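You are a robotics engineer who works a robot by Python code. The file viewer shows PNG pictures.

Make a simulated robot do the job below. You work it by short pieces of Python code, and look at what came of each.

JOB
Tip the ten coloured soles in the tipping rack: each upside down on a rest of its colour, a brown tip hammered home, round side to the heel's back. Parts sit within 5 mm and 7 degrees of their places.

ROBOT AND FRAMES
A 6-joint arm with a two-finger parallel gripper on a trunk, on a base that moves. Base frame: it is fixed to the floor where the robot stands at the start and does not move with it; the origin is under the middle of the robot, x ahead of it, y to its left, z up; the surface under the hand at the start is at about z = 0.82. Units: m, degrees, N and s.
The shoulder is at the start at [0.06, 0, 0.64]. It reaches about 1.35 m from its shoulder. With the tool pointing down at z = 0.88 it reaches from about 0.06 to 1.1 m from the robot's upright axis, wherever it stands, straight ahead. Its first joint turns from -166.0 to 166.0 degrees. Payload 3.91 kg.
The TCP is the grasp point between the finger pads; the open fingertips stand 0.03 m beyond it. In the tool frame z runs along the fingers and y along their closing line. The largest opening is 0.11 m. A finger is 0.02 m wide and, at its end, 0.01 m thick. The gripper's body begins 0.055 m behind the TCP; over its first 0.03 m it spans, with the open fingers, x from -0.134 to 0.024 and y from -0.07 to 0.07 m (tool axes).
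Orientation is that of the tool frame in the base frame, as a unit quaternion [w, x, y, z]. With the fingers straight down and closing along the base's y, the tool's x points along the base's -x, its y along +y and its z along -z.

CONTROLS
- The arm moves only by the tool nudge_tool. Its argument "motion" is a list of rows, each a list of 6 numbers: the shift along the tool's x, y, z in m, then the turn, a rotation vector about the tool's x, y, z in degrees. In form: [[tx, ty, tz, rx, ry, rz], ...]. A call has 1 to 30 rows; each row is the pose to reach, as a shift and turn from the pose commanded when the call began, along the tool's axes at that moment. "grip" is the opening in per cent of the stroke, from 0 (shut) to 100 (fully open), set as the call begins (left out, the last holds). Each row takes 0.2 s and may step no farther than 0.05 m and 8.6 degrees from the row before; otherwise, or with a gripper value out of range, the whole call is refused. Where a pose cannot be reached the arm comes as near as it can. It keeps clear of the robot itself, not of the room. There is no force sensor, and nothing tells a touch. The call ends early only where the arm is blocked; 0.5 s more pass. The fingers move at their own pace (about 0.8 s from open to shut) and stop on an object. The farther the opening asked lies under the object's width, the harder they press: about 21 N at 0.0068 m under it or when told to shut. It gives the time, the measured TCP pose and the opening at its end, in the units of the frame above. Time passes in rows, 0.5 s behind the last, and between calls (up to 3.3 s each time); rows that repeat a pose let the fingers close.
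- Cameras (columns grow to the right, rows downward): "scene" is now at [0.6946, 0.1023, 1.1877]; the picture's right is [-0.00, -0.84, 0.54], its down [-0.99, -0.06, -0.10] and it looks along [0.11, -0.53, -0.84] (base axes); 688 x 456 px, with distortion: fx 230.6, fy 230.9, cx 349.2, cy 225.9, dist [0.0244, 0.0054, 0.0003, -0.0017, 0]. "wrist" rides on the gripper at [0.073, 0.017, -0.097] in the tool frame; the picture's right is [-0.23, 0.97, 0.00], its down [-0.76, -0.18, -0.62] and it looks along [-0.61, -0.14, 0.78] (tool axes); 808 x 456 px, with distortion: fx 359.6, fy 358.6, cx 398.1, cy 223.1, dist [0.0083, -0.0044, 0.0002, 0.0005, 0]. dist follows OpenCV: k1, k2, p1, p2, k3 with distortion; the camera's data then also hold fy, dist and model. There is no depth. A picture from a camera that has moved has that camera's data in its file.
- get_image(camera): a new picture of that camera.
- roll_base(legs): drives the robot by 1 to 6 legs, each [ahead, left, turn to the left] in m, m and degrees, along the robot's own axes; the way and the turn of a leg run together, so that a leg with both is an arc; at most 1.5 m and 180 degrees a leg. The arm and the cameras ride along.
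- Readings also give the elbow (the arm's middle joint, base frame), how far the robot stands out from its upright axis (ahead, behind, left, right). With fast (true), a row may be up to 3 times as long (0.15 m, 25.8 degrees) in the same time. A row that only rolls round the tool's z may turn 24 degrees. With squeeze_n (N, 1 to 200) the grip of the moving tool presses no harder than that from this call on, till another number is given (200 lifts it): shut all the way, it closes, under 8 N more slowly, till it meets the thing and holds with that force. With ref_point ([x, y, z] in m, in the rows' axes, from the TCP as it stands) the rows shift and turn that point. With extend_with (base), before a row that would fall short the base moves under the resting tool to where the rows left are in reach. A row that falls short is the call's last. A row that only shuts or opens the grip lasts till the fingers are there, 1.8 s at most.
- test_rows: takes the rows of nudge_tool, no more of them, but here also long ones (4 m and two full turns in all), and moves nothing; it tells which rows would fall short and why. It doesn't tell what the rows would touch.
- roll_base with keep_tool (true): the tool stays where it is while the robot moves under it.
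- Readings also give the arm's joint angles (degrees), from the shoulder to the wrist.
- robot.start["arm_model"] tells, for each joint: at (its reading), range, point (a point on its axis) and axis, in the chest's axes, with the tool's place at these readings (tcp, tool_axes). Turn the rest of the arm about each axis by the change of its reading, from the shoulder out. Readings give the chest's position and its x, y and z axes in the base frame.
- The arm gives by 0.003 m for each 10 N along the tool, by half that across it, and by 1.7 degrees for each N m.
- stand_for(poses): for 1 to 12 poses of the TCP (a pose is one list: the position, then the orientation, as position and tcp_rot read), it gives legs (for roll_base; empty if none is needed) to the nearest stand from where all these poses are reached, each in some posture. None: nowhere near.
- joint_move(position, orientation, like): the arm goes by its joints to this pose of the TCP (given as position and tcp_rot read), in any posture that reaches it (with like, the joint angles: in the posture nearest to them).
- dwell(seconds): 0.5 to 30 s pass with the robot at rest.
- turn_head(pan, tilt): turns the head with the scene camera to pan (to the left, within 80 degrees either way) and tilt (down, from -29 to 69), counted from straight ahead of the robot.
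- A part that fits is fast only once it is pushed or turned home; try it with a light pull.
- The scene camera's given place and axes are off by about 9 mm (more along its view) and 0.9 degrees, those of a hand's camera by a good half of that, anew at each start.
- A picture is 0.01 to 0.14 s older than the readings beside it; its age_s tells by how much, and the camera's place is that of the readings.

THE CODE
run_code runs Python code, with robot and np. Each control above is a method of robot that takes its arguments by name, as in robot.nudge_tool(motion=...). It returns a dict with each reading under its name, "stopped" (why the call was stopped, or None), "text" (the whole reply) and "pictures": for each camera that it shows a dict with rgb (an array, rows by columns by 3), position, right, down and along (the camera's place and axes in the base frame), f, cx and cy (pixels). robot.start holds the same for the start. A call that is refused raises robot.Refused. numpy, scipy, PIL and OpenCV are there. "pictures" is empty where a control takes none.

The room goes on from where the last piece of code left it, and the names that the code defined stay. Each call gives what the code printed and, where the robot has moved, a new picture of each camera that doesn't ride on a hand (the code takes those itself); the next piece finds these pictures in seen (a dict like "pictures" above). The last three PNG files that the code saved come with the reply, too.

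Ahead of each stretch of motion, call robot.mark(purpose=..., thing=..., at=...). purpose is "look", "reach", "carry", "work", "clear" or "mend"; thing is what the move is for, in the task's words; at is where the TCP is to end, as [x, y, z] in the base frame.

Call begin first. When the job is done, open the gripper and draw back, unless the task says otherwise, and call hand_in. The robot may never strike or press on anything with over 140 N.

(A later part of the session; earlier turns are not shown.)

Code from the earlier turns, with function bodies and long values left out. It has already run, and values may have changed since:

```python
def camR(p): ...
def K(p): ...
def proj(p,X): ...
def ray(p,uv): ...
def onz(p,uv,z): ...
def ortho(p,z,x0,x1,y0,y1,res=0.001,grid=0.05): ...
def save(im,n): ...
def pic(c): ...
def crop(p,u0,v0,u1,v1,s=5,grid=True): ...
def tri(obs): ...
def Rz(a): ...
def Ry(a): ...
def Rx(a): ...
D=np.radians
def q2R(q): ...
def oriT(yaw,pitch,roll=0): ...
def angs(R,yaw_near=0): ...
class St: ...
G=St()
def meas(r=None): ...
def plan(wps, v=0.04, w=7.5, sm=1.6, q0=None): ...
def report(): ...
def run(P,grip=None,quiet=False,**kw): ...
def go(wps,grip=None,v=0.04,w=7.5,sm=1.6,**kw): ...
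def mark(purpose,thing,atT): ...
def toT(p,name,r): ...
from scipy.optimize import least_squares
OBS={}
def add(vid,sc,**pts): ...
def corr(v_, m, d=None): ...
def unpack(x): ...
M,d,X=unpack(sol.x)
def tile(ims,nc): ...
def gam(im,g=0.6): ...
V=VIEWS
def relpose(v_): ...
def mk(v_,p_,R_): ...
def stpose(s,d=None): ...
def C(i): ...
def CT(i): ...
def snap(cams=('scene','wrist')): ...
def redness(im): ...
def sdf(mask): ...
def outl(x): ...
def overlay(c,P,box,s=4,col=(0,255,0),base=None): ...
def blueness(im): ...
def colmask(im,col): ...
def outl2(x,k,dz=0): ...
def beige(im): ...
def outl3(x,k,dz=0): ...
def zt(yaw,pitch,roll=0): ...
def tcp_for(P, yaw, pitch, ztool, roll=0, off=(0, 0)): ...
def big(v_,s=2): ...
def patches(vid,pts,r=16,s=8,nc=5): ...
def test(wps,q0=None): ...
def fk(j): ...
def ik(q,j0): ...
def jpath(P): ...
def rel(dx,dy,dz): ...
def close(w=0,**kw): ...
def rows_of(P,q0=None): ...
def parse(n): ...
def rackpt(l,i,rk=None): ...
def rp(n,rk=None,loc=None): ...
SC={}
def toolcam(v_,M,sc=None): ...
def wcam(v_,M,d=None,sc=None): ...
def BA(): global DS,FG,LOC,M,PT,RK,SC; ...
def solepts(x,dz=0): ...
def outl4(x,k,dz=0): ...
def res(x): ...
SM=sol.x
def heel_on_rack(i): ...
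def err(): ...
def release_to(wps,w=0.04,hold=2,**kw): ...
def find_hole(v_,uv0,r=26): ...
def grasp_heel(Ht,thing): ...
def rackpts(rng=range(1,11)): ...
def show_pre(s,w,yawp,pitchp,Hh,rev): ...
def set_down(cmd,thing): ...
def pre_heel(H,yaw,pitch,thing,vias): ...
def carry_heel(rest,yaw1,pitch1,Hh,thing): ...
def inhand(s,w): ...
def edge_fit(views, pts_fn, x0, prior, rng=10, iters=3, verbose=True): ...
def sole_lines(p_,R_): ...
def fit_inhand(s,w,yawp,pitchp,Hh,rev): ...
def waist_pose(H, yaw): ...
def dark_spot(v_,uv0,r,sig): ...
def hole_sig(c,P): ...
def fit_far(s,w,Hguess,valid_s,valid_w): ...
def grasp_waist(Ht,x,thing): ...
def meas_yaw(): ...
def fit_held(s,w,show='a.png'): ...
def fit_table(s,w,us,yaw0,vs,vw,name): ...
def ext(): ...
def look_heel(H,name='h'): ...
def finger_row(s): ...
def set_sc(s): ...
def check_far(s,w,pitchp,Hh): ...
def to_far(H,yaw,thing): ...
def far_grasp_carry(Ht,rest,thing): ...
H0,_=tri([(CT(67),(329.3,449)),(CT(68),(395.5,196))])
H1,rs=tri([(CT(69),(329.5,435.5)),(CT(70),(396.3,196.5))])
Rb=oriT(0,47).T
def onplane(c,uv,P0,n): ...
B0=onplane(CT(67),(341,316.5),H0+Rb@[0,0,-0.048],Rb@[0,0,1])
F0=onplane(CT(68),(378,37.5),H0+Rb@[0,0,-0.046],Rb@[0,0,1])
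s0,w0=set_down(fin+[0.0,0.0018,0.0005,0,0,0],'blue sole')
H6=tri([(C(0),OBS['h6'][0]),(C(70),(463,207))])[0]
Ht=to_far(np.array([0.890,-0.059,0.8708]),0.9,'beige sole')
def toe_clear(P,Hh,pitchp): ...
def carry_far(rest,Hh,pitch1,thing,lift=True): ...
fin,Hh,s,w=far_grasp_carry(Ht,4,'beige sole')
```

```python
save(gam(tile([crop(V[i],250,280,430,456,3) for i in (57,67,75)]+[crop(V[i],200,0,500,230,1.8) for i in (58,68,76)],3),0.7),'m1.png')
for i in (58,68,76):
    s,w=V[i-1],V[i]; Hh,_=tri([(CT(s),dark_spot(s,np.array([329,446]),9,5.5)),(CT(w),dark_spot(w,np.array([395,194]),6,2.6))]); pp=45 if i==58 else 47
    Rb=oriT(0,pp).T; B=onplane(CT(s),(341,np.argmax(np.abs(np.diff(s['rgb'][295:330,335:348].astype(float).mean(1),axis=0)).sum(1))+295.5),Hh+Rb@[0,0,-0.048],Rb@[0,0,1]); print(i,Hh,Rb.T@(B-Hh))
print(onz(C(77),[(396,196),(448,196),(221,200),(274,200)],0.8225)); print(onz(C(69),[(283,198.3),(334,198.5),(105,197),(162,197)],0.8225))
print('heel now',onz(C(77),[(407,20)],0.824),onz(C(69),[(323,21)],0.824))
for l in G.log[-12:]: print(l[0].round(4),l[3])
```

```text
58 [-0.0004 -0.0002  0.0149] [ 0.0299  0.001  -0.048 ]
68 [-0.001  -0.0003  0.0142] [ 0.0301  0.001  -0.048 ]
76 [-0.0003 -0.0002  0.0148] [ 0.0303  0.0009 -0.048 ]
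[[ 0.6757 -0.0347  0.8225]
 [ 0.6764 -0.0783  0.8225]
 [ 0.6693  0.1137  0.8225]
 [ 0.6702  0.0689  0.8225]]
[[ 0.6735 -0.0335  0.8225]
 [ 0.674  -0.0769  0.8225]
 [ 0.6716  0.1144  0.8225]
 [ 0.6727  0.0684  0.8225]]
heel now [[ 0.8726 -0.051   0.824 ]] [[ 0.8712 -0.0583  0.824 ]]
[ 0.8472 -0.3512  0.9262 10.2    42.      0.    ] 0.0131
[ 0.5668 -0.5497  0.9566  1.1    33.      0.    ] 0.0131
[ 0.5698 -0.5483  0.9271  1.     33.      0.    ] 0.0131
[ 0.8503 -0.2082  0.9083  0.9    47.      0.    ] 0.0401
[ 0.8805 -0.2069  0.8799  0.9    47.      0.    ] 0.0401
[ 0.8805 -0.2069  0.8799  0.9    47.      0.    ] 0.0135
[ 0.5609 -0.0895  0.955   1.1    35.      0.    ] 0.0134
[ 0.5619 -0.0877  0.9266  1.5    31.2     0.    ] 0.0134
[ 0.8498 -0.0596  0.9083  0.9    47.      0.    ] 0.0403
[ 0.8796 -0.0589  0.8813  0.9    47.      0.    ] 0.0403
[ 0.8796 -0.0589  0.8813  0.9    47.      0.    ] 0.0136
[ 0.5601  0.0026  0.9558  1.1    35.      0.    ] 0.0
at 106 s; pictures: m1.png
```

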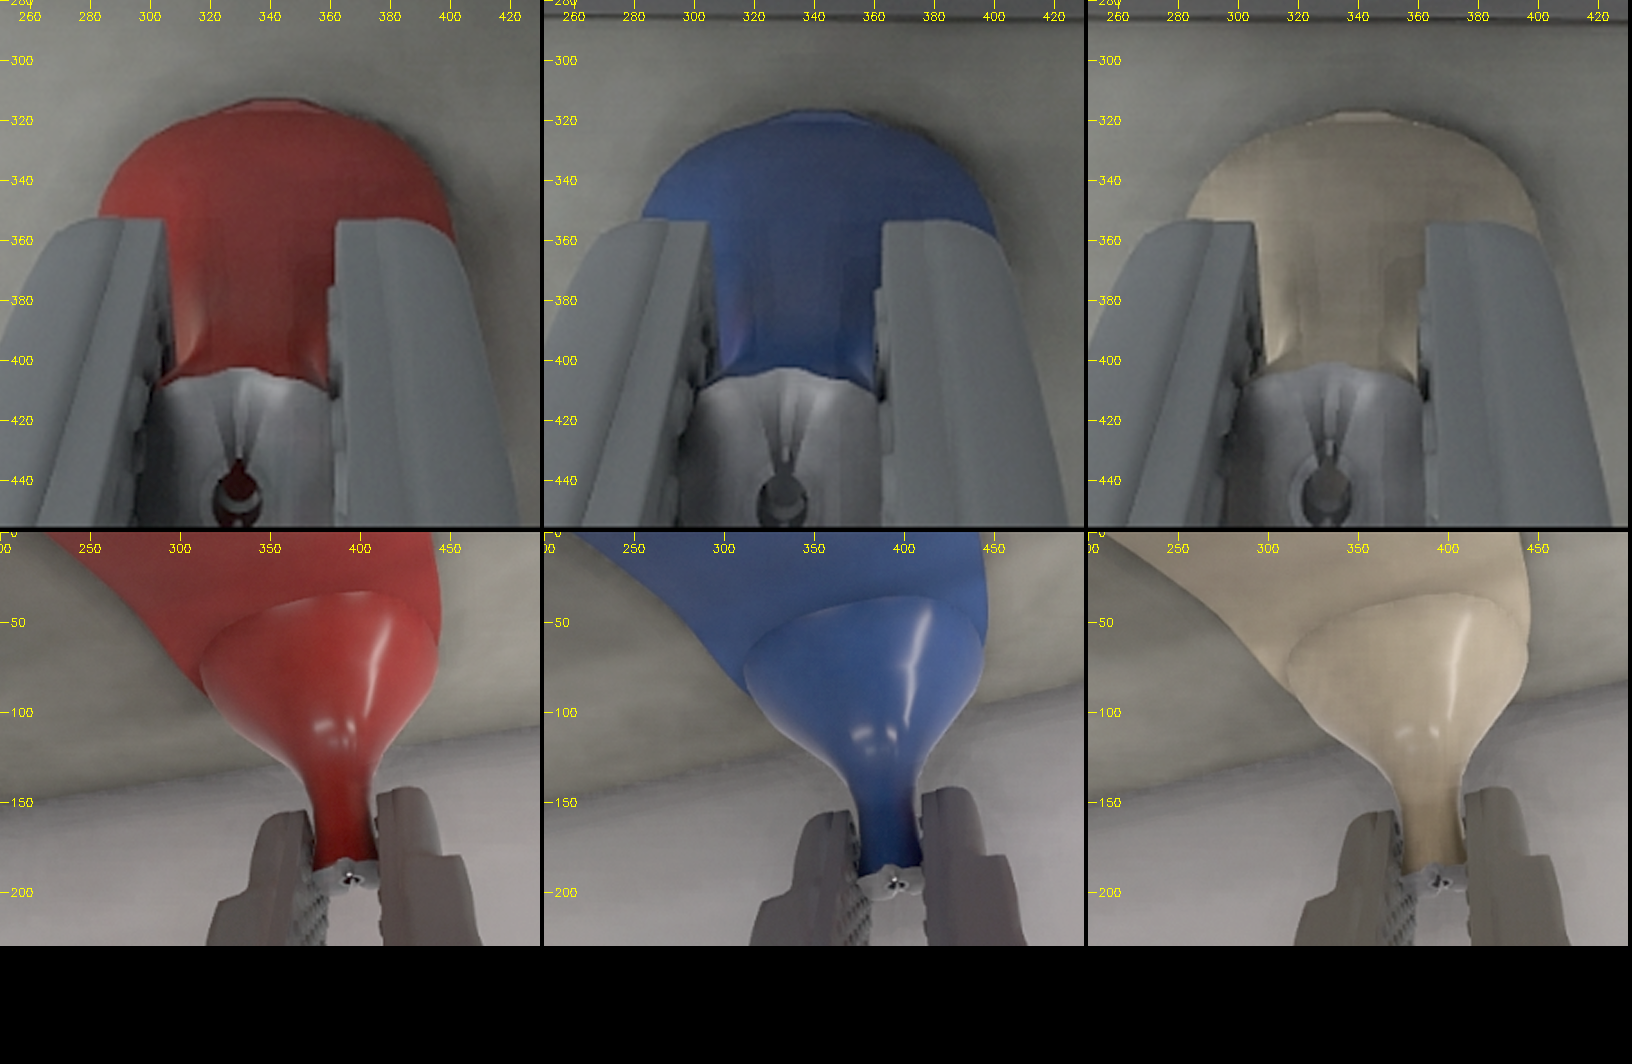

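```python
H6=np.array([0.892,-0.051,0.8708]); pre=tcp_for(H6,2.8,46,0.055,off=(-0.003,0))
mark('mend','beige sole',pre)
go([[0.60,-0.005,0.985,1.1,37,0],[0.79,-0.05,0.97,2.8,45,0],np.r_[pre,0.03]],grip=0.04,sm=1.8)
Ht=look_heel(H6)
s,w=V[-2],V[-1]; set_sc(s); tp,tR=meas(); Hw=tp+tR@Ht
f=lambda x: sole_lines(Hw+np.r_[0,x[1],0],Rz(D(x[0])))
x=edge_fit([(C(s),lambda uv:uv[:,1]>360),(C(w),lambda uv:uv[:,1]<50)],f,np.array([2.8,0.]),np.array([3,0.0005]),rng=8); print(x)
print('yaw from toe',np.degrees(np.arctan2(Hw[1]-(-0.0565-0.001),0.218))+2.2)
```

```text
t 109.6 at [ 0.8499 -0.0524  0.907 ] [ 2.4 45.8  0.5] err mm [-0.6  0.7  0.2] deg [-0.4 -0.2  0.5] grip 0.04 j [26.1, 7.6, 0.0, 105.0, 19.1, 22.9, -24.3] stop None
79 80 heel in tool [-0.0037 -0.006   0.0566] [array([0.7, 0.1]), array([ 0.6, -0.1])] world [ 0.8933 -0.056   0.8702] ext 0.049
edges 40 median 1.44
[ 3.5148 -0.0001]
yaw from toe 2.583482427323648
at 110 s; pictures: scene, h1.png, h2.png
```

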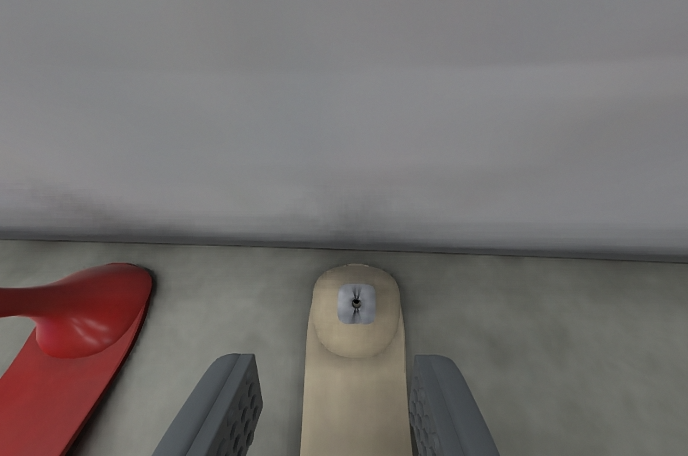

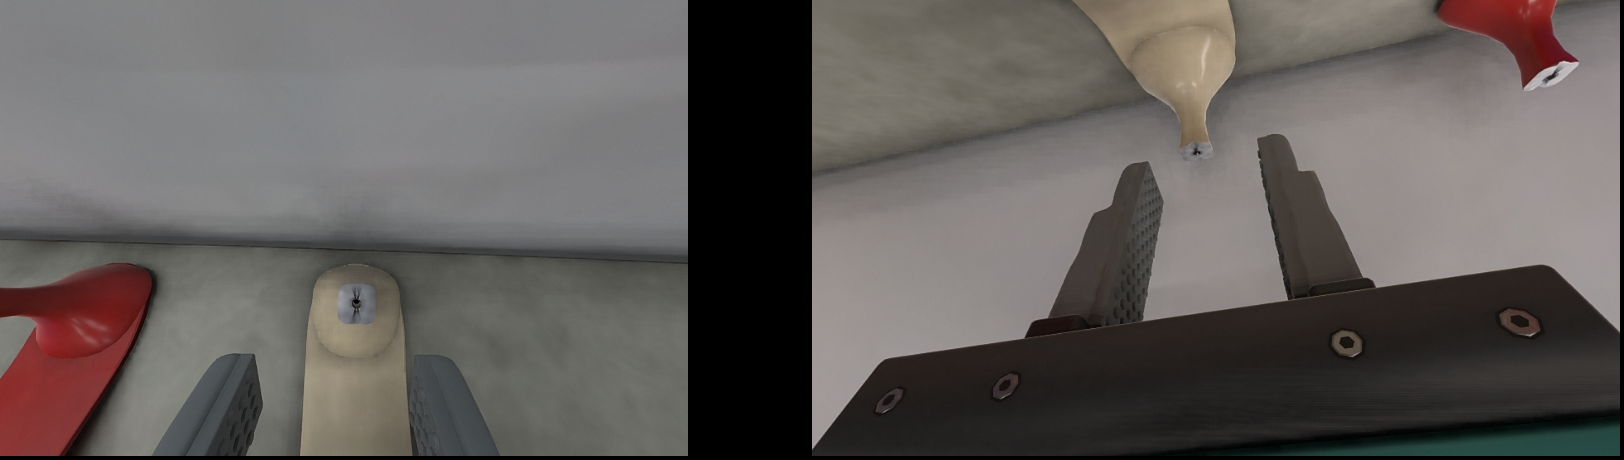

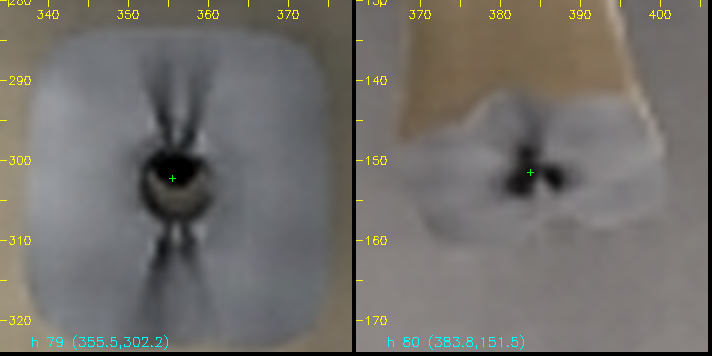

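```python
HF=np.array([-0.003,0,0.0127])
def far_grasp(Ht,thing,purpose='reach'):
    g=rel(*(Ht-HF)); mark(purpose,thing,g)
    go([g],v=0.022,sm=1.2); close()
    s0,w0=snap(); set_sc(s0)
    assert 0.011<G.last['grip_width']<0.016
    up=G.q+[-0.006,0,0.06,0,-1,0]; mark('carry',thing,up)
    go([np.r_[G.q+[-0.001,0,0.012,0,0,0],0.008],np.r_[up,0.02]],sm=1.4)
    s,w=snap(); set_sc(s); out=[]
    for a,b in ((s0,w0),(s,w)):
        us=dark_spot(a,proj(CT(a),HF),9,5.5); uw=dark_spot(b,proj(CT(b),HF)+[0.7,0],5,3.2); Hh,rs=tri([(CT(a),us),(CT(b),uw)])
        back=np.argmax(np.abs(np.diff(a['rgb'][285:335,335:348].astype(float).mean(1),axis=0)).sum(1))+285.5
        print(a['id'],'in hand',Hh,us,uw,'back row',back)
    save(gam(tile([crop(a,250,280,430,456,3) for a in (s0,s)]+[crop(b,200,0,500,230,1.8) for b in (w0,w)],2),0.7),'h2.png')
    return Hh
Hh=far_grasp(Ht,'beige sole','mend')
```

```text
t 110.8 at [ 0.8797 -0.0567  0.8777] [ 2.4 45.8  0.5] err mm [-3.   0.8  0.8] deg [-0.4 -0.2  0.5] grip 0.04 j [26.1, 11.3, 0.0, 103.6, 21.1, 20.8, -26.4] stop None
t 111.6 at [ 0.88   -0.0566  0.8775] [ 3.  45.7 -0.3] err mm [-2.8  0.9  0.6] deg [ 0.2 -0.3 -0.3] grip 0.0146 j [26.0, 11.4, 0.0, 103.5, 20.0, 20.7, -25.7] stop None
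t 113.6 at [ 0.8762 -0.0562  0.9372] [ 2.7 45.2 -0.1] err mm [-0.5  1.3  0.3] deg [-0.1  0.2 -0.1] grip 0.0144 j [26.0, 9.3, 0.0, 99.4, 15.3, 27.1, -20.6] stop None
81 in hand [-0.0043  0.      0.0133] [327.25 442.5 ] [396.5 205. ] back row 309.5
83 in hand [-0.0009 -0.      0.0123] [328.  459.5] [394.25 198.75] back row 292.5
at 114 s; pictures: scene, h2.png
```

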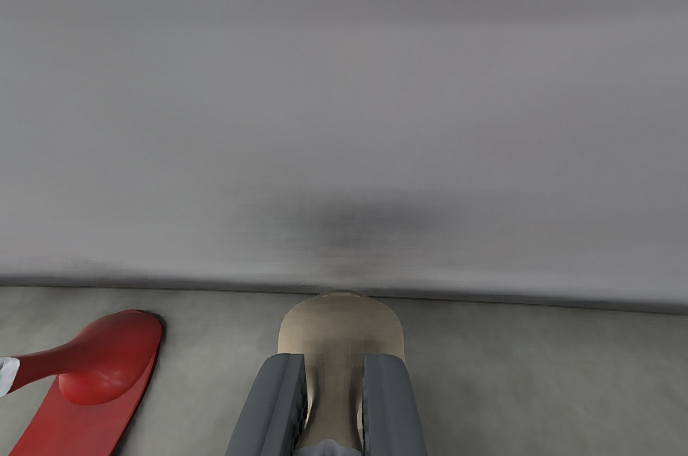

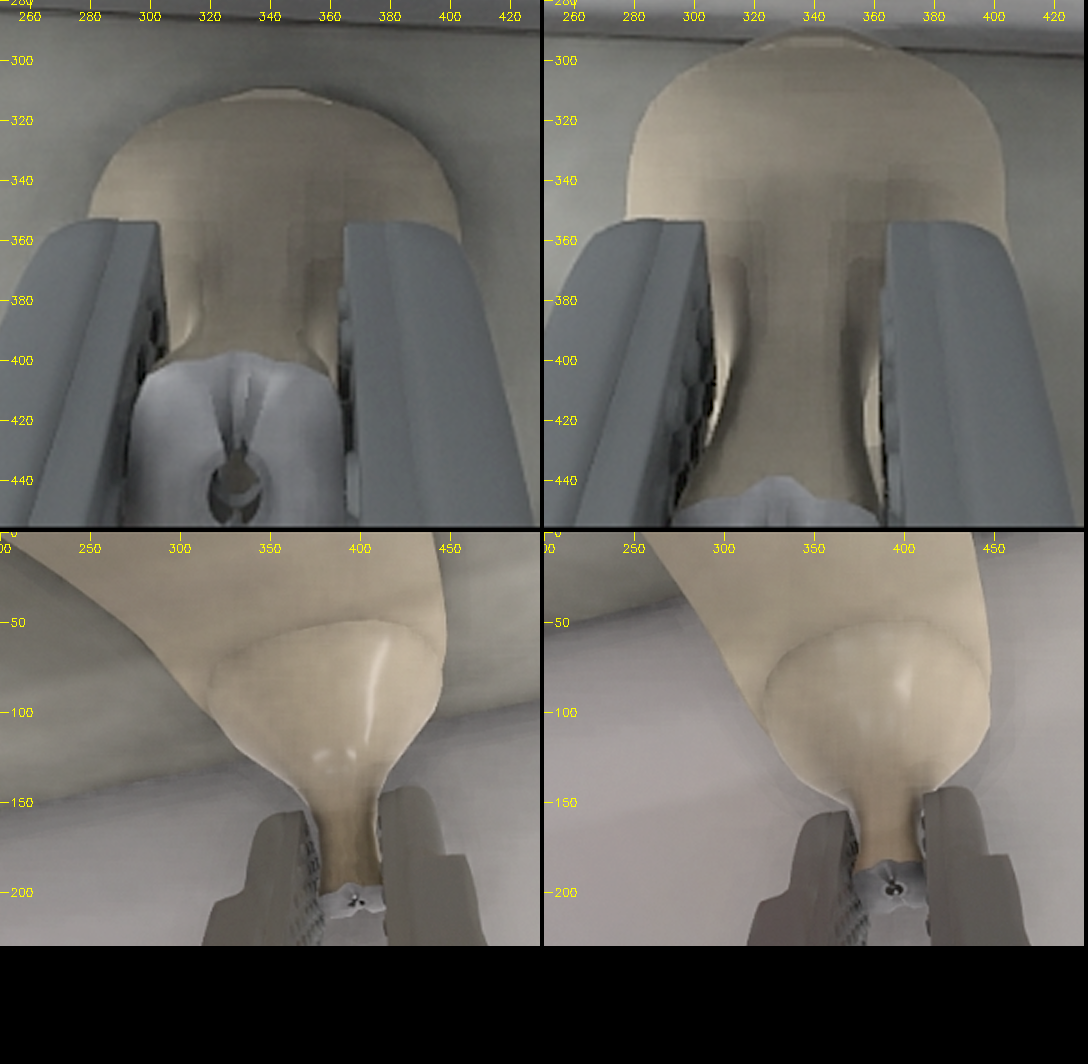

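```python
g=G.log[-2][0].copy(); g[0]-=0.016; g[2]+=0.0005
mark('mend','beige sole',g)
go([np.r_[g+[0.002,0,0.012,0,0,0],0.02],np.r_[g,0.008]],sm=1.4)
s,w=snap(); set_sc(s)
save(gam(tile([crop(s,250,280,430,456,3),crop(w,200,0,500,230,2.3)],2),0.7),'m1.png')
print(np.argmax(np.abs(np.diff(s['rgb'][285:335,335:348].astype(float).mean(1),axis=0)).sum(1))+285.5)
```

```text
t 115.2 at [ 0.8655 -0.0561  0.8789] [ 2.8 45.9  0. ] err mm [-1.2  1.4  1.5] deg [-0.  -0.1  0. ] grip 0.0142 j [26.2, 10.0, 0.0, 105.3, 20.9, 20.4, -26.6] stop None
309.5
at 115 s; pictures: scene, m1.png
```

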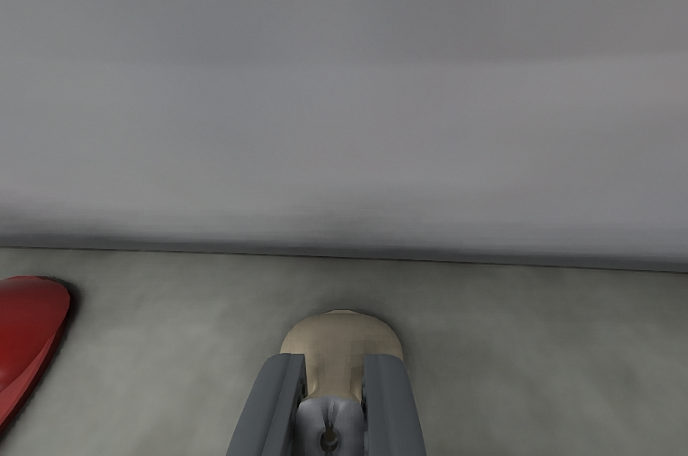

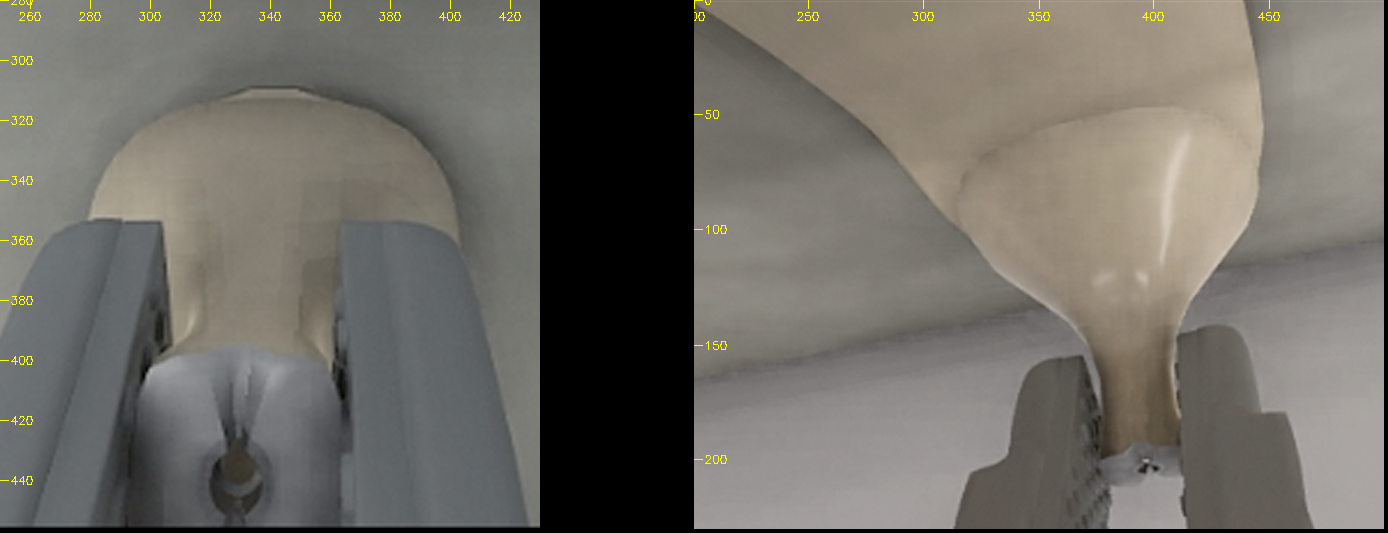

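```python
Hh,rs=tri([(CT(s),(329,441.5)),(CT(w),(397,203))]); print(Hh,rs)
Hc=G.q[:3]+oriT(*G.q[3:])@Hh
HF=np.array([0.0005,0,0.0185])
g=tcp_for(Hc,2.8,39,HF[2],off=HF[:2]); mark('mend','beige sole',g)
release_to([g],w=0.028,hold=2,v=0.01,w_=None) if False else run(np.r_[np.tile(G.q,(2,1)),plan([g],v=0.01,w=4)],grip=0.028)
def close_lift(thing):
    close(); s0,w0=snap(); set_sc(s0)
    assert 0.011<G.last['grip_width']<0.016
    up=G.q+[-0.005,0,0.06,0,-1,0]; mark('carry',thing,up)
    go([np.r_[G.q+[-0.001,0,0.012,0,0,0],0.012],np.r_[up,0.025]],sm=1.4)
    s,w=snap(); set_sc(s)
    for a,b in ((s0,w0),(s,w)):
        us=dark_spot(a,proj(CT(a),HF),12,5.5); uw=dark_spot(b,proj(CT(b),HF)+[0.7,0],6,3.2); Hh,rs=tri([(CT(a),us),(CT(b),uw)])
        back=np.argmax(np.abs(np.diff(a['rgb'][275:335,335:348].astype(float).mean(1),axis=0)).sum(1))+275.5
        print(a['id'],'in hand',Hh,us,uw,'back row',back)
    save(gam(tile([crop(a,250,280,430,456,3) for a in (s0,s)]+[crop(b,200,0,500,230,1.8) for b in (w0,w)],2),0.7),'h2.png')
    return Hh
Hh=close_lift('beige sole')
```

```text
[-0.0038  0.      0.0137] [array([0.1, 0. ]), array([ 0.1, -0. ])]
t 117.2 at [ 0.8673 -0.056   0.8845] [ 2.8 39.1  0. ] err mm [-0.7  1.4 -0.8] deg [-0.   0.1  0. ] grip 0.0279 j [26.0, 11.0, 0.0, 101.3, 12.8, 29.4, -18.7] stop None
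t 117.8 at [ 0.8676 -0.0554  0.8849] [ 2.7 39.2  0.2] err mm [-0.4  2.  -0.4] deg [-0.1  0.2  0.2] grip 0.0133 j [25.9, 11.0, 0.0, 101.3, 12.7, 29.5, -18.6] stop None
t 119.4 at [ 0.8622 -0.0562  0.9447] [ 2.6 38.   0.3] err mm [-0.8  1.2 -0.6] deg [-0.2  0.   0.3] grip 0.0 j [25.9, 9.3, 0.0, 96.8, 10.4, 36.5, -15.9] stop None
87 in hand [0.0012 0.0013 0.0189] [331.  428.5] [400.   182.75] back row 299.5
89 in hand [0.0015 0.0001 0.0177] [338.   435.75] [398.   184.25] back row 284.5
at 119 s; pictures: scene, h2.png
```

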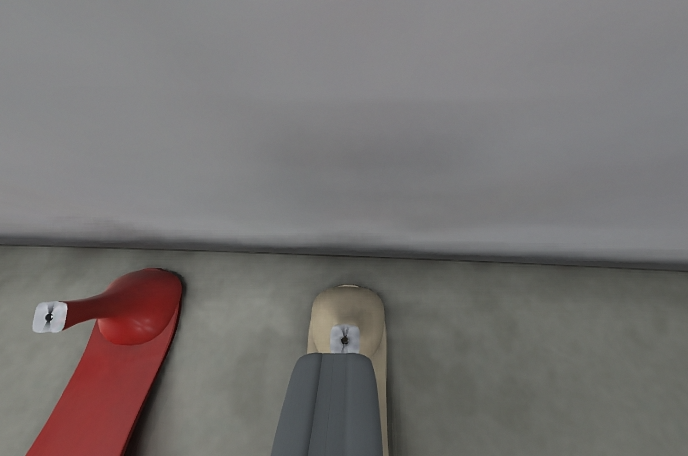

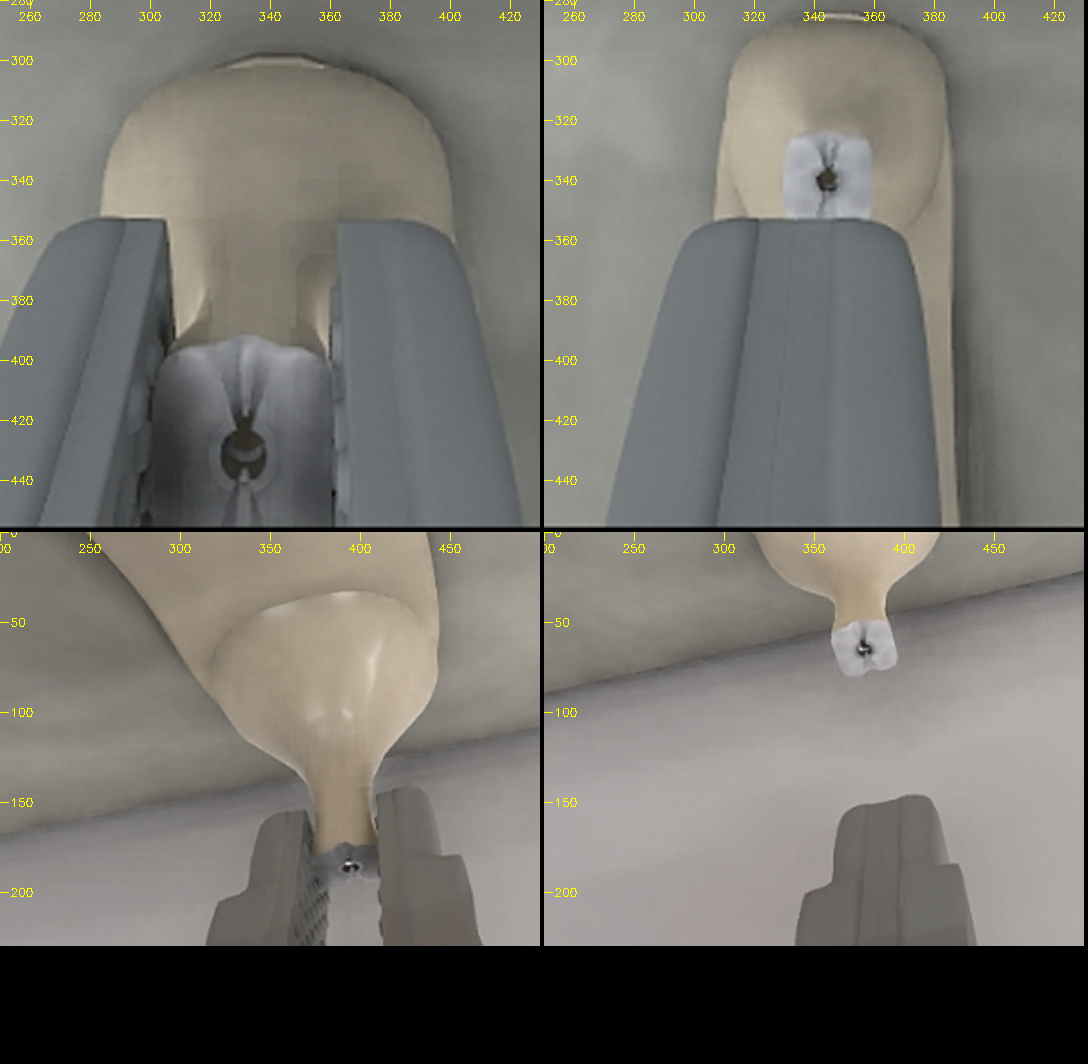

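```python
Ht,rs=tri([(CT(89),(344.5,340)),(CT(90),(377.5,65.5))]); tp,tR=stpose(V[89]['st']); Hw=tp+tR@Ht; print(Ht,rs,Hw)
f=lambda x: sole_lines(Hw+np.r_[0,x[1],0],Rz(D(x[0])))
x=edge_fit([(C(89),lambda uv:(uv[:,1]>360)&(uv[:,0]>386))],f,np.array([2.8,0.]),np.array([3,0.0002]),rng=6); print(x)
save(overlay(C(89),np.concatenate(f(x)),(250,260,450,456),4),'m1.png')
print('strip base far edge',onz(C(17),[(300,174),(600,174)],0.82),onz(C(41),[(277,329),(680,338)],0.82))
```

```text
[ 0.0293 -0.0009  0.0711] [array([0.3, 0.1]), array([ 0.4, -0. ])] [ 0.8829 -0.0557  0.8707]
edges 3 median 0.24
[ 2.9273 -0.    ]
strip base far edge [[ 0.6484 -0.3113  0.82  ]
 [ 0.647  -0.1493  0.82  ]] [[ 0.6449  0.0552  0.82  ]
 [ 0.6497 -0.1952  0.82  ]]
at 119 s; pictures: m1.png
```

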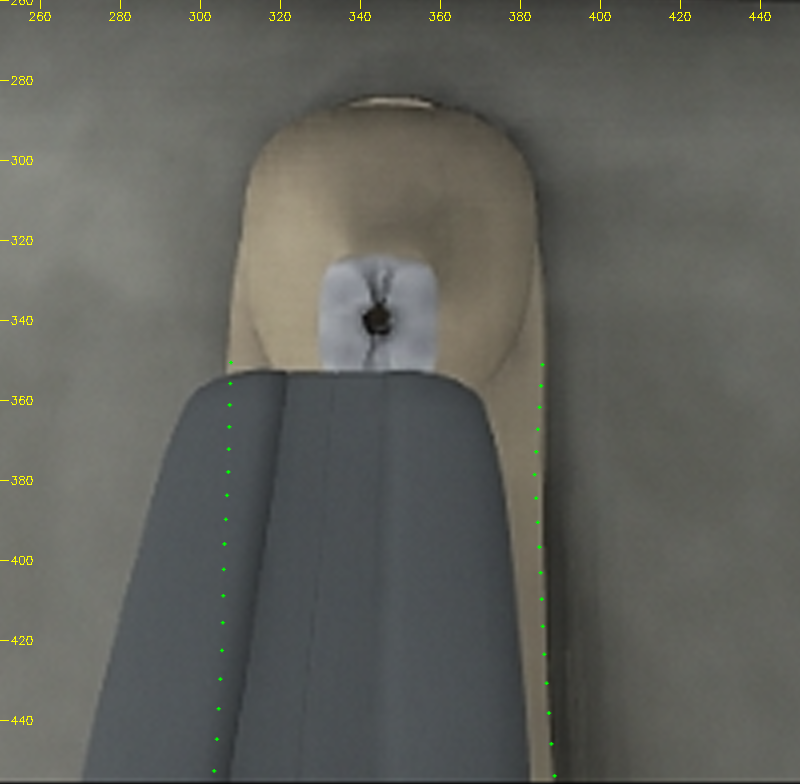

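```python
def swing_path(q,Hc,yaw0,yaw1,pitch,z0,dtoe,n=6):
    toe=Hc-Rz(D(yaw0))@np.array([0.218,0,0]); wps=[]
    for t in np.linspace(0,1,n+1)[1:]:
        y=yaw0+(yaw1-yaw0)*t; H=toe+np.r_[np.array(dtoe)*t,0]+Rz(D(y))@np.array([0.218,0,0])+[0,0,0.002 if t<1 else 0]
        wps.append(tcp_for(H,y,pitch,z0))
    return wps,H
Hc=Hw-err()[:3]*np.array([.7,.7,.7])
g=tcp_for(Hc,2.9,44,0.017); mark('mend','beige sole',g)
run(np.r_[np.tile(G.q,(1,1)),plan([g+[-0.012,0,0.022,0,0,0],np.r_[g,0.018]],v=0.022,sm=1.3)],grip=0.034)
close(); assert 0.011<G.last['grip_width']<0.016
wps,H1=swing_path(G.q,Hc,2.9,-45,44,0.017,(0.008,-0.008)); mark('mend','beige sole',wps[-1])
go(wps,v=0.025,w=6,sm=1.5)
s,w=snap(); set_sc(s); save(tile([s['rgb'],w['rgb']],2),'m1.png'); print(H1,ext())
```

```text
t 121.4 at [ 0.8718 -0.0556  0.8852] [ 2.6 44.   0.4] err mm [0.1 1.5 1.9] deg [-0.3 -0.   0.4] grip 0.0339 j [26.1, 10.5, 0.0, 103.4, 18.3, 23.4, -23.8] stop None
t 122.2 at [ 0.8718 -0.0554  0.8856] [ 2.5 44.   0.7] err mm [0.1 1.8 2.3] deg [-0.4  0.   0.7] grip 0.0135 j [26.1, 10.6, 0.0, 103.3, 18.6, 23.5, -24.0] stop None
t 124.5 at [ 0.8196 -0.2195  0.8841] [-45.2  43.7   0.4] err mm [0.1 1.9 0.8] deg [-0.2 -0.3  0.4] grip 0.0134 j [31.0, 10.5, 0.0, 103.3, -41.4, 34.3, 61.4] stop None
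[ 0.8279 -0.2297  0.8711] 0.0484476069609896
at 125 s; pictures: scene, m1.png
```

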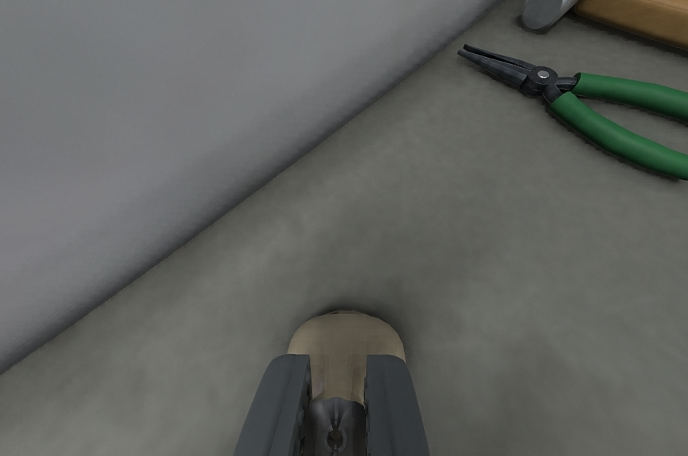

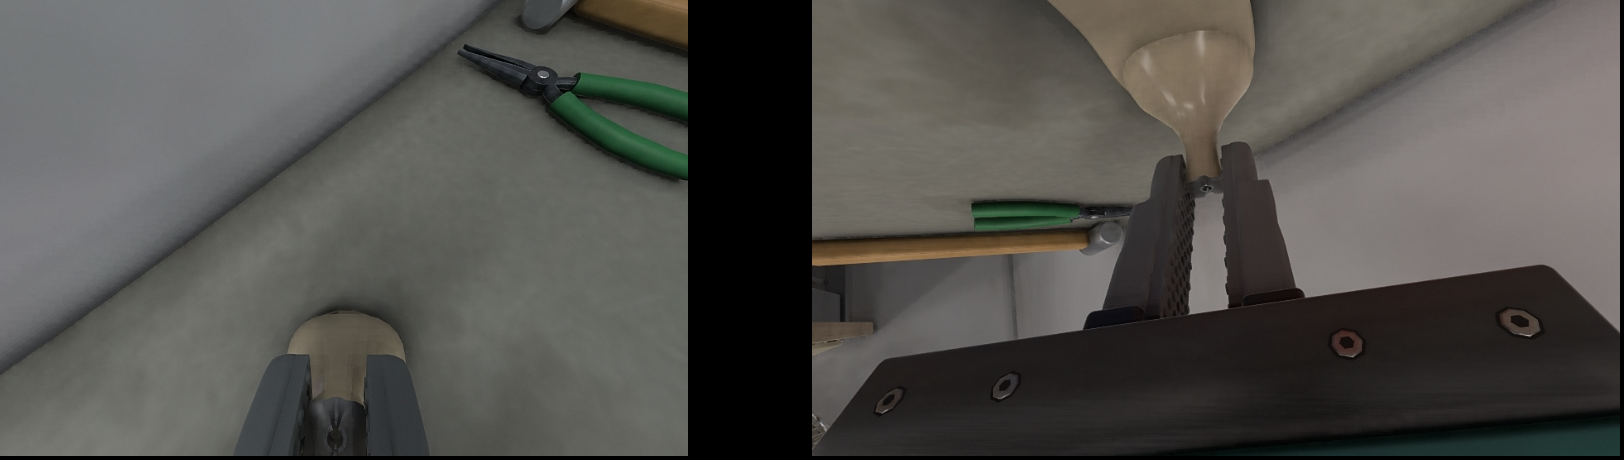

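```python
def finger_col(s,sc):
    c=mk(s,*toolcam(s,M,sc)); out=[]; im=s['rgb'].astype(np.float32)
    for sy in (1,-1):
        u,v_=proj(c,np.array([-(0.01+FG[0]),sy*(s['grip']/2+FG[1]),0.03+FG[2]])); c0=int(u)-9
        pr=im[int(v_)+2:int(v_)+6,c0:c0+19].mean(0); g=np.linalg.norm(np.diff(pr,axis=0),axis=1); k=np.argmax(g[1:-1])+1
        out.append(c0+0.5+(g[k-1:k+2]*np.arange(k-1,k+2)).sum()/g[k-1:k+2].sum()-u)
    return out
A=[];B=[]
for v_ in V:
    if v_['cam']=='scene' and v_['id']>=5 and v_['grip']>0.01:
        rr=finger_row(v_); sc=SC[7].copy(); sc[0]-=np.mean(rr)*0.000235; cc=finger_col(v_,sc)
        if abs(rr[0]-rr[1])<1: A.append((v_['tR'],np.mean(rr),np.mean(cc),abs(cc[0]-cc[1]),v_['id']))
c7=CT(7); Pf=np.array([-0.0095,0,0.0295]); J=np.array([(proj(c7,Pf-1e-4*e)-proj(c7,Pf))/1e-4 for e in np.eye(3)]).T
def res(x): return np.ravel([J@(a[0].T@x[:3])+x[3:]-[a[2],a[1]] for a in A])
so=least_squares(res,np.zeros(5),loss='soft_l1',f_scale=0.3,x_scale=[1e-3]*3+[1,1]); WOFF=so.x; print(len(A),WOFF,np.abs(so.fun.reshape(-1,2)).mean(0))
print([(a[4],np.round(r_,1).tolist()) for a,r_ in zip(A,so.fun.reshape(-1,2))])
def set_sc(s):
    sc=SC[7].copy(); sc[:3]+=(s['tR']-V[7]['tR']).T@WOFF[:3]; SC[s['id']]=sc
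def upright(yaw,thing):
    s,w=V[-2],V[-1]; set_sc(s)
    us=dark_spot(s,proj(CT(s),np.array([0,0,0.017])),12,5.5); uw=dark_spot(w,proj(CT(w),np.array([0,0,0.017]))+[0.7,0],5,3.2); Hh,rs=tri([(CT(s),us),(CT(w),uw)]); print(Hh,us,uw,rs)
    assert np.linalg.norm(Hh-[0,0,0.017])<0.004
    Hc=G.q[:3]+oriT(*G.q[3:])@np.r_[Hh[0],0,Hh[2]]
    wps=[tcp_for(Hc,yaw,p_,0.017) for p_ in (34,24)]+[tcp_for(Hc,yaw,13,0.0146)]
    mark('reach',thing,wps[-1]); run(np.r_[np.tile(G.q,(1,1)),plan(wps,w=6.5,sm=1.4)],grip=0.03)
```

```text
38 [ 0.001  -0.0007  0.0008  1.8365 -1.9976] [0.4411 0.1474]
[(5, [-0.1, -0.3]), (7, [-0.2, 0.0]), (9, [-0.2, 0.2]), (11, [-0.5, 0.2]), (13, [0.8, -0.8]), (15, [0.9, -0.8]), (17, [1.4, -0.0]), (19, [-0.2, 0.2]), (21, [-0.2, -0.1]), (23, [-0.2, -0.1]), (25, [-0.1, -0.0]), (27, [-0.2, 0.1]), (29, [-0.7, 0.1]), (31, [-0.6, 0.0]), (33, [-0.1, 0.0]), (37, [-0.2, 0.0]), (39, [-0.2, 0.0]), (41, [-0.0, -0.1]), (43, [-0.2, -0.0]), (45, [-0.2, 0.2]), (47, [0.0, 0.2]), (49, [0.0, -0.4]), (51, [-4.2, -0.0]), (55, [-0.1, -0.0]), (57, [0.8, 0.0]), (59, [0.8, 0.1]), (61, [0.2, 0.3]), (63, [0.6, 0.0]), (65, [-0.1, -0.1]), (67, [0.8, 0.0]), (69, [0.7, 0.1]), (71, [0.7, 0.3]), (73, [0.0, -0.0]), (79, [0.1, -0.2]), (81, [0.1, -0.2]), (83, [-0.2, -0.1]), (85, [0.1, -0.1]), (91, [0.3, 0.2])]
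at 125 s; pictures: none, as the robot has not moved
```

```python
upright(-45,'beige sole'); print(ext())
HF=np.array([0,0,0.0146])
Hh=close_lift('beige sole')
```

```text
[ 0.0009 -0.      0.0175] [334.25 437.5 ] [393.25 186.75] [array([1.2, 0.2]), array([ 0.8, -0.1])]
t 126.9 at [ 0.825  -0.2259  0.8853] [-45.1  12.8  -0.1] err mm [-0.4  1.3  0.9] deg [-0.1 -0.2 -0.1] grip 0.0304 j [35.2, 17.5, 0.0, 88.1, -7.0, 63.1, 31.5] stop None
0.07142039815697754
t 127.5 at [ 0.8252 -0.2264  0.8851] [-45.2  12.6  -0.1] err mm [-0.2  0.8  0.7] deg [-0.2 -0.4 -0.1] grip 0.0134 j [35.2, 17.5, 0.0, 88.1, -6.9, 63.2, 31.4] stop None
t 129.1 at [ 0.8204 -0.2262  0.9444] [-45.1  11.9   0.3] err mm [-0.  1.  0.] deg [-0.1 -0.1  0.3] grip 0.0133 j [35.6, 16.4, 0.0, 83.3, -5.8, 69.5, 30.1] stop None
93 in hand [0.0014 0.0004 0.0134] [333.5  458.75] [395.5  191.25] back row 284.5
95 in hand [-0.0003 -0.      0.0161] [335.5 437.5] [394.75 191.5 ] back row 310.5
at 129 s; pictures: scene, h2.png
```

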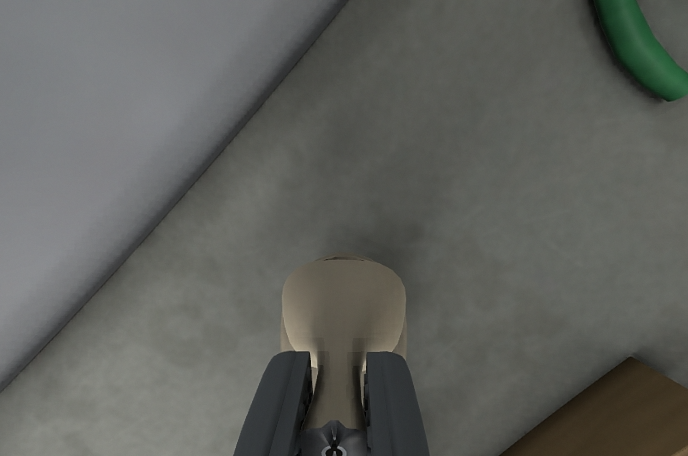

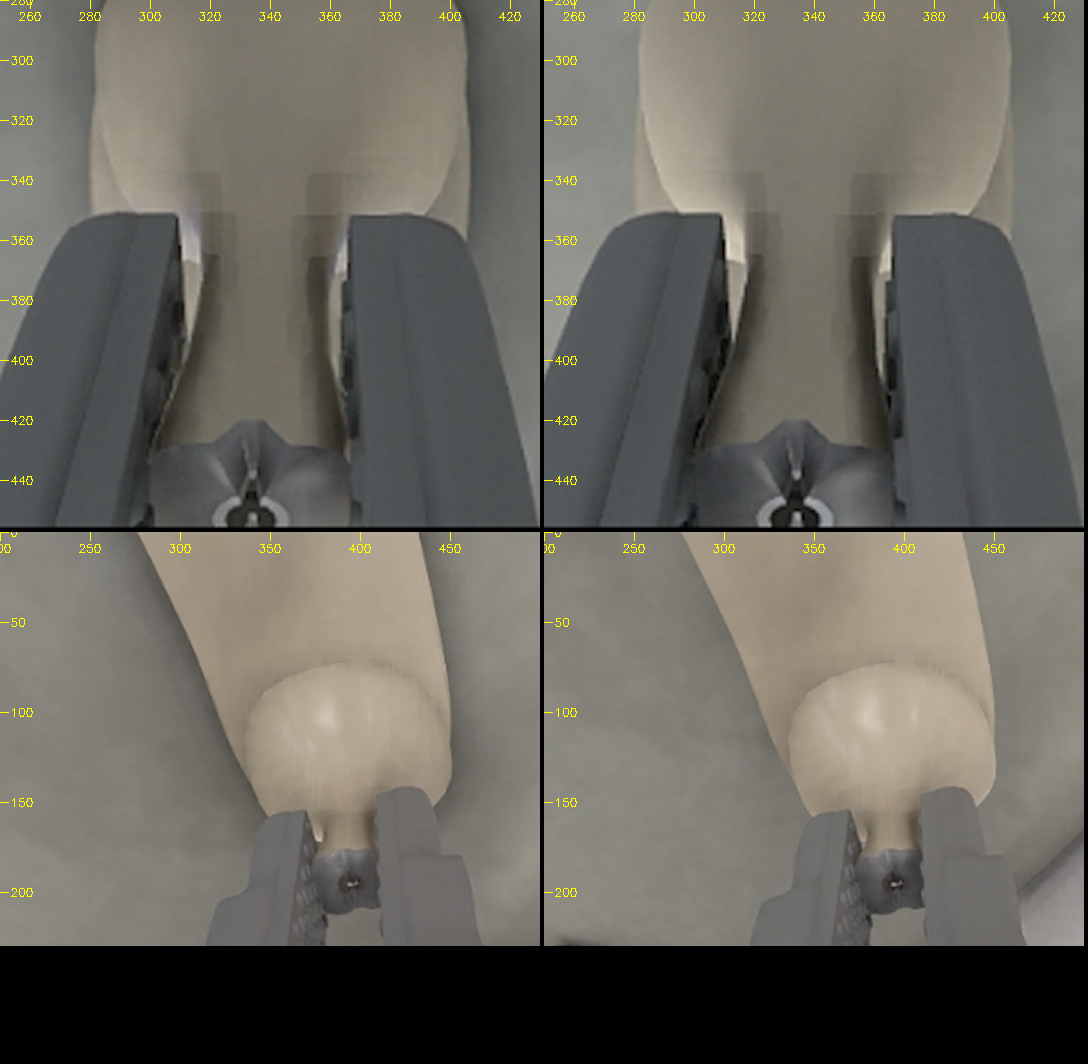

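```python
Hh,rs=tri([(CT(95),(333.8,452.7)),(CT(96),(395,195))]); print(Hh,rs); Hh[1]=0
def carry_up(rest,Hh,thing,pitchp=12.8):
    p1=pitchp-12; fin=tcp_for(heel_on_rack(rest),1.1,p1,Hh[2],off=(Hh[0],0)); pre=fin+[-0.002,0,0.03,0,0,0]; q=G.q
    wp=[np.r_[q+[-0.005,0,0.06,0,-2,0],0.025]] if q[2]<0.92 else []
    P=plan(wp+[[q[0]-0.025,q[1]+0.06*(pre[1]-q[1]),1.002,q[3]*0.92,p1+4,0],[pre[0]+0.02,pre[1],1.005,1.1,p1,0],np.r_[pre,0.03]],sm=1.6)
    cl=toe_clear(P,Hh,pitchp); print(cl); assert min(cl.values())>0.015
    t=robot.test_rows(motion=rows_of(P))['text']; assert t.startswith('every'),t
    mark('carry',thing,fin); run(P)
    s,w=snap(); set_sc(s); print(s['id'],w['id']); check_far(s,w,pitchp,Hh)
    return fin,s,w
fin,s,w=carry_up(4,Hh,'beige sole')
```

```text
[-0.0002  0.0001  0.0136] [array([-0.1, -0. ]), array([-0.1,  0. ])]
{'tips': np.float64(0.015781517687619373), 'heels': np.float64(0.02526124558117193)}
t 132.2 at [0.5681 0.005  0.9595] [1.1 0.7 0.1] err mm [-0.3  2.3  2.1] deg [-0.  -0.1  0.1] grip 0.0133 j [20.8, -8.3, 0.0, 110.1, 0.2, 77.3, -2.8] stop None
97 98
edges 21 median 0.47
rpy [-0.5487  3.3635 -0.4744] lateral offset at seat, ball (mm) [np.float64(-0.4), np.float64(1.0)]
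at 132 s; pictures: scene, p1.png, p2.png
```

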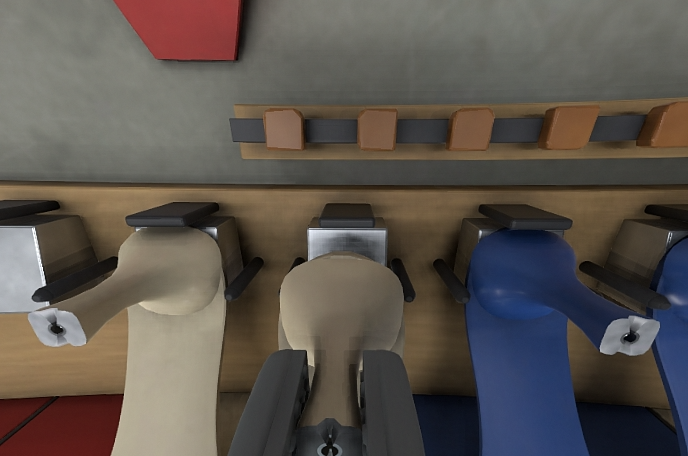

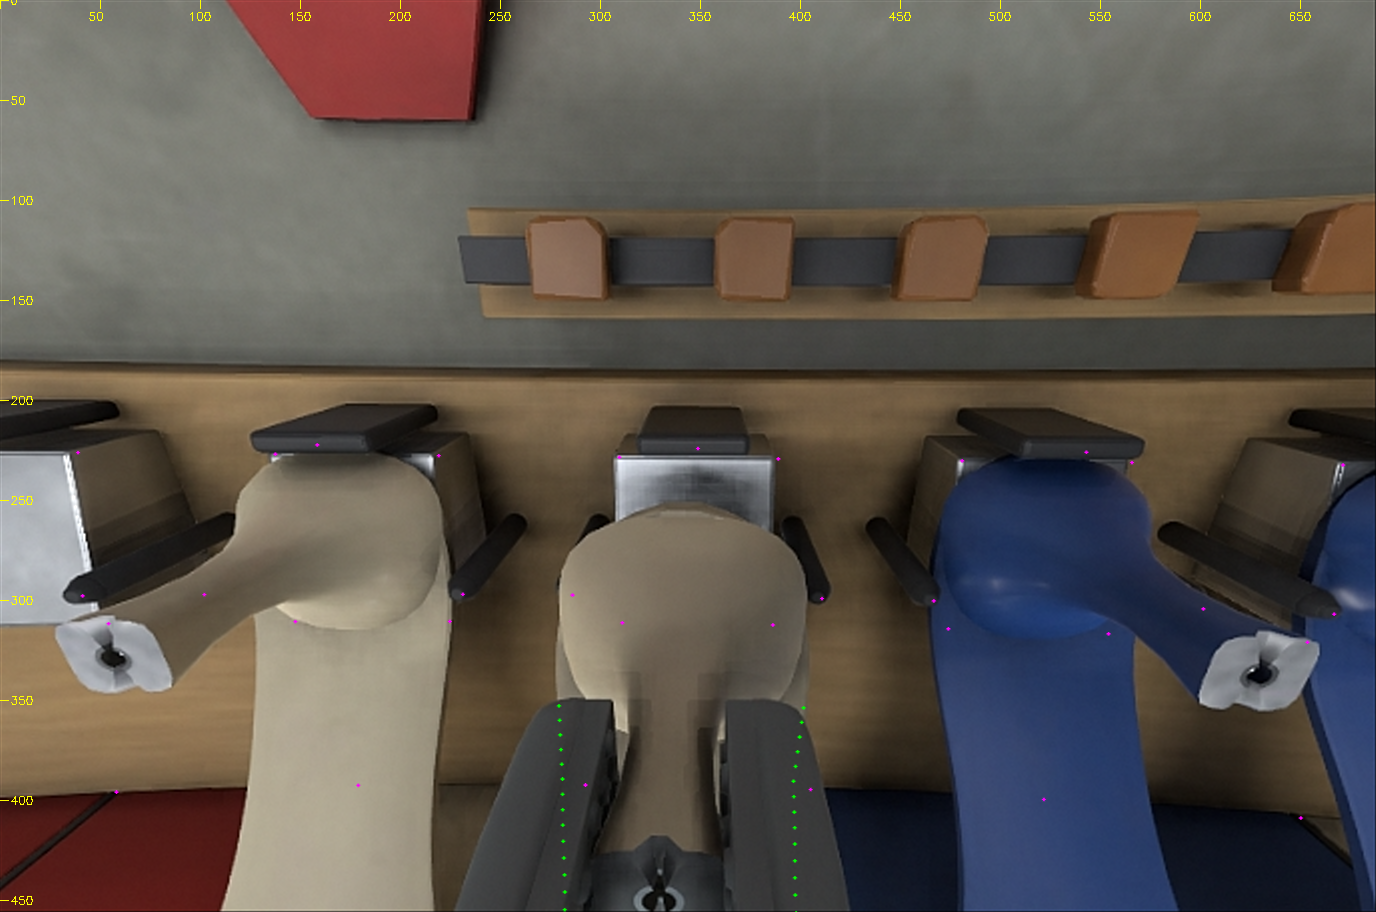

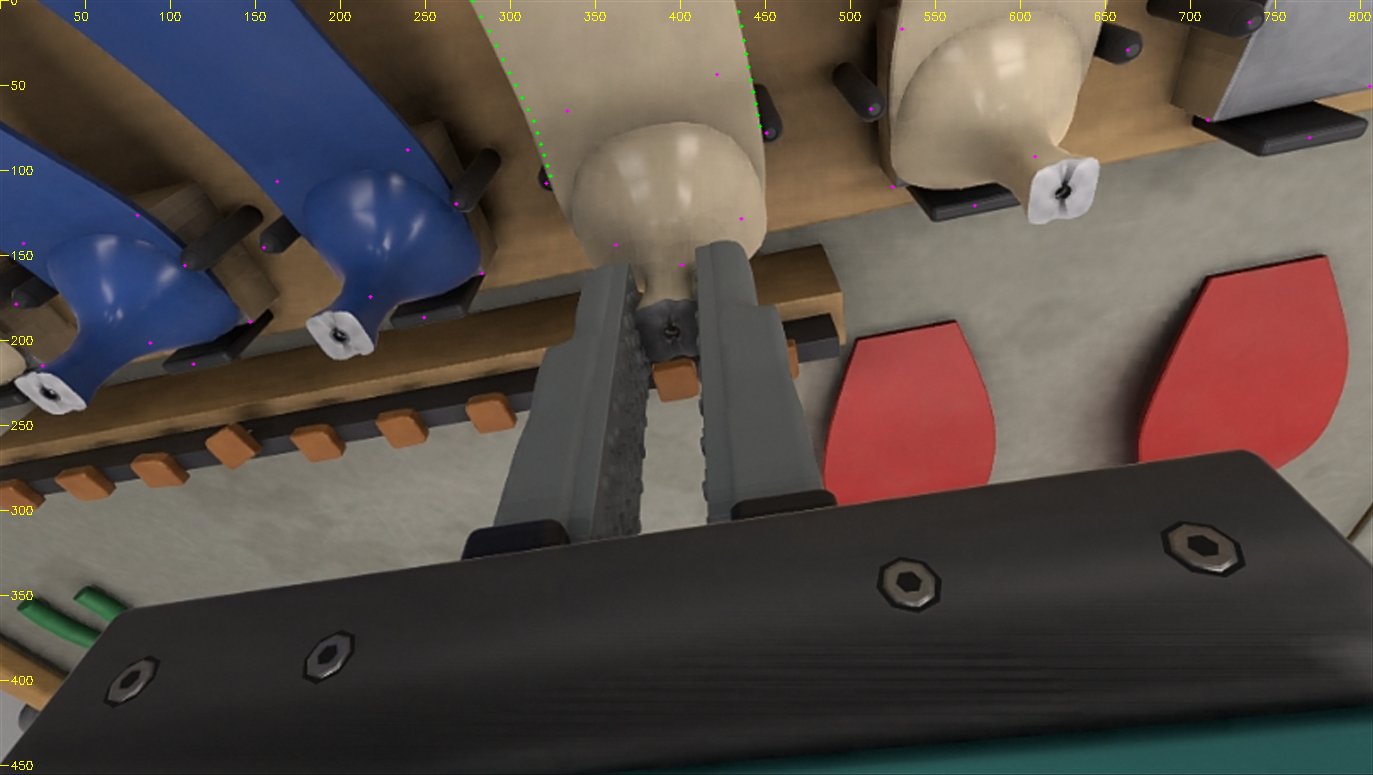

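```python
s0,w0=set_down(fin+[0.0005,-0.0006,0.0002,0.3,0,0],'beige sole'); set_sc(s0)
save(tile([s0['rgb'],w0['rgb']],2),'p1.png')
def look_heel(H,name='h'):
    s,w=snap(); set_sc(s)
    tp,tR=meas(); cs,cw=CT(s),CT(w); Hg=tR.T@(H-tp)
    us=dark_spot(s,proj(cs,Hg),18,hole_sig(cs,Hg)); Hg=tR.T@(onz(C(s),us,H[2])[0]-tp)
    uw=dark_spot(w,proj(cw,Hg),6,hole_sig(cw,Hg)*0.8)
    Ht,rs=tri([(cs,us),(cw,uw)]); print(s['id'],w['id'],'heel in tool',Ht,rs,'world',tp+tR@Ht,'ext',round(ext(),4))
    save(tile([s['rgb'],w['rgb']],2),name+'1.png'); save(tile(patches(s['id'],{'h':us},22,8)+patches(w['id'],{'h':uw},22,8),2),name+'2.png')
    return Ht
def to_far(H,yaw,thing):
    pre=tcp_for(H,yaw,46,0.055); q=G.q
    mark('reach',thing,pre)
    release_to([np.r_[q+[0,0,0.043,0,0,0],0.028],[q[0]+0.03,q[1]+0.12*(pre[1]-q[1]),0.985,1.1,q[4]+5,0],[0.79,pre[1]-0.05*(pre[1]-q[1]),0.97,yaw,42,0],np.r_[pre,0.03]],sm=1.8,w=0.036)
    return look_heel(H)
Ht=to_far(np.r_[PT['h4'][:2],0.8708],1.5,'red sole')
```

```text
t 133.4 at [0.5693 0.0028 0.9282] [1.5 0.6 0.1] err mm [-1.6  0.6  0.6] deg [ 0.1 -0.2  0.1] grip 0.0133 j [21.0, -7.5, 0.0, 112.6, 0.2, 74.2, -3.5] stop None
t 137.1 at [0.8491 0.0884 0.9097] [ 1.5 46.1  0.1] err mm [-0.7  2.4  0.7] deg [-0.   0.1  0.1] grip 0.0364 j [13.4, 7.2, 0.0, 105.3, -7.7, 21.6, 10.0] stop None
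101 102 heel in tool [0.0006 0.0005 0.0552] [array([0.4, 0.1]), array([ 0.3, -0. ])] world [0.8885 0.0899 0.871 ] ext 0.0493
at 137 s; pictures: scene, p1.png, h1.png, h2.png
```

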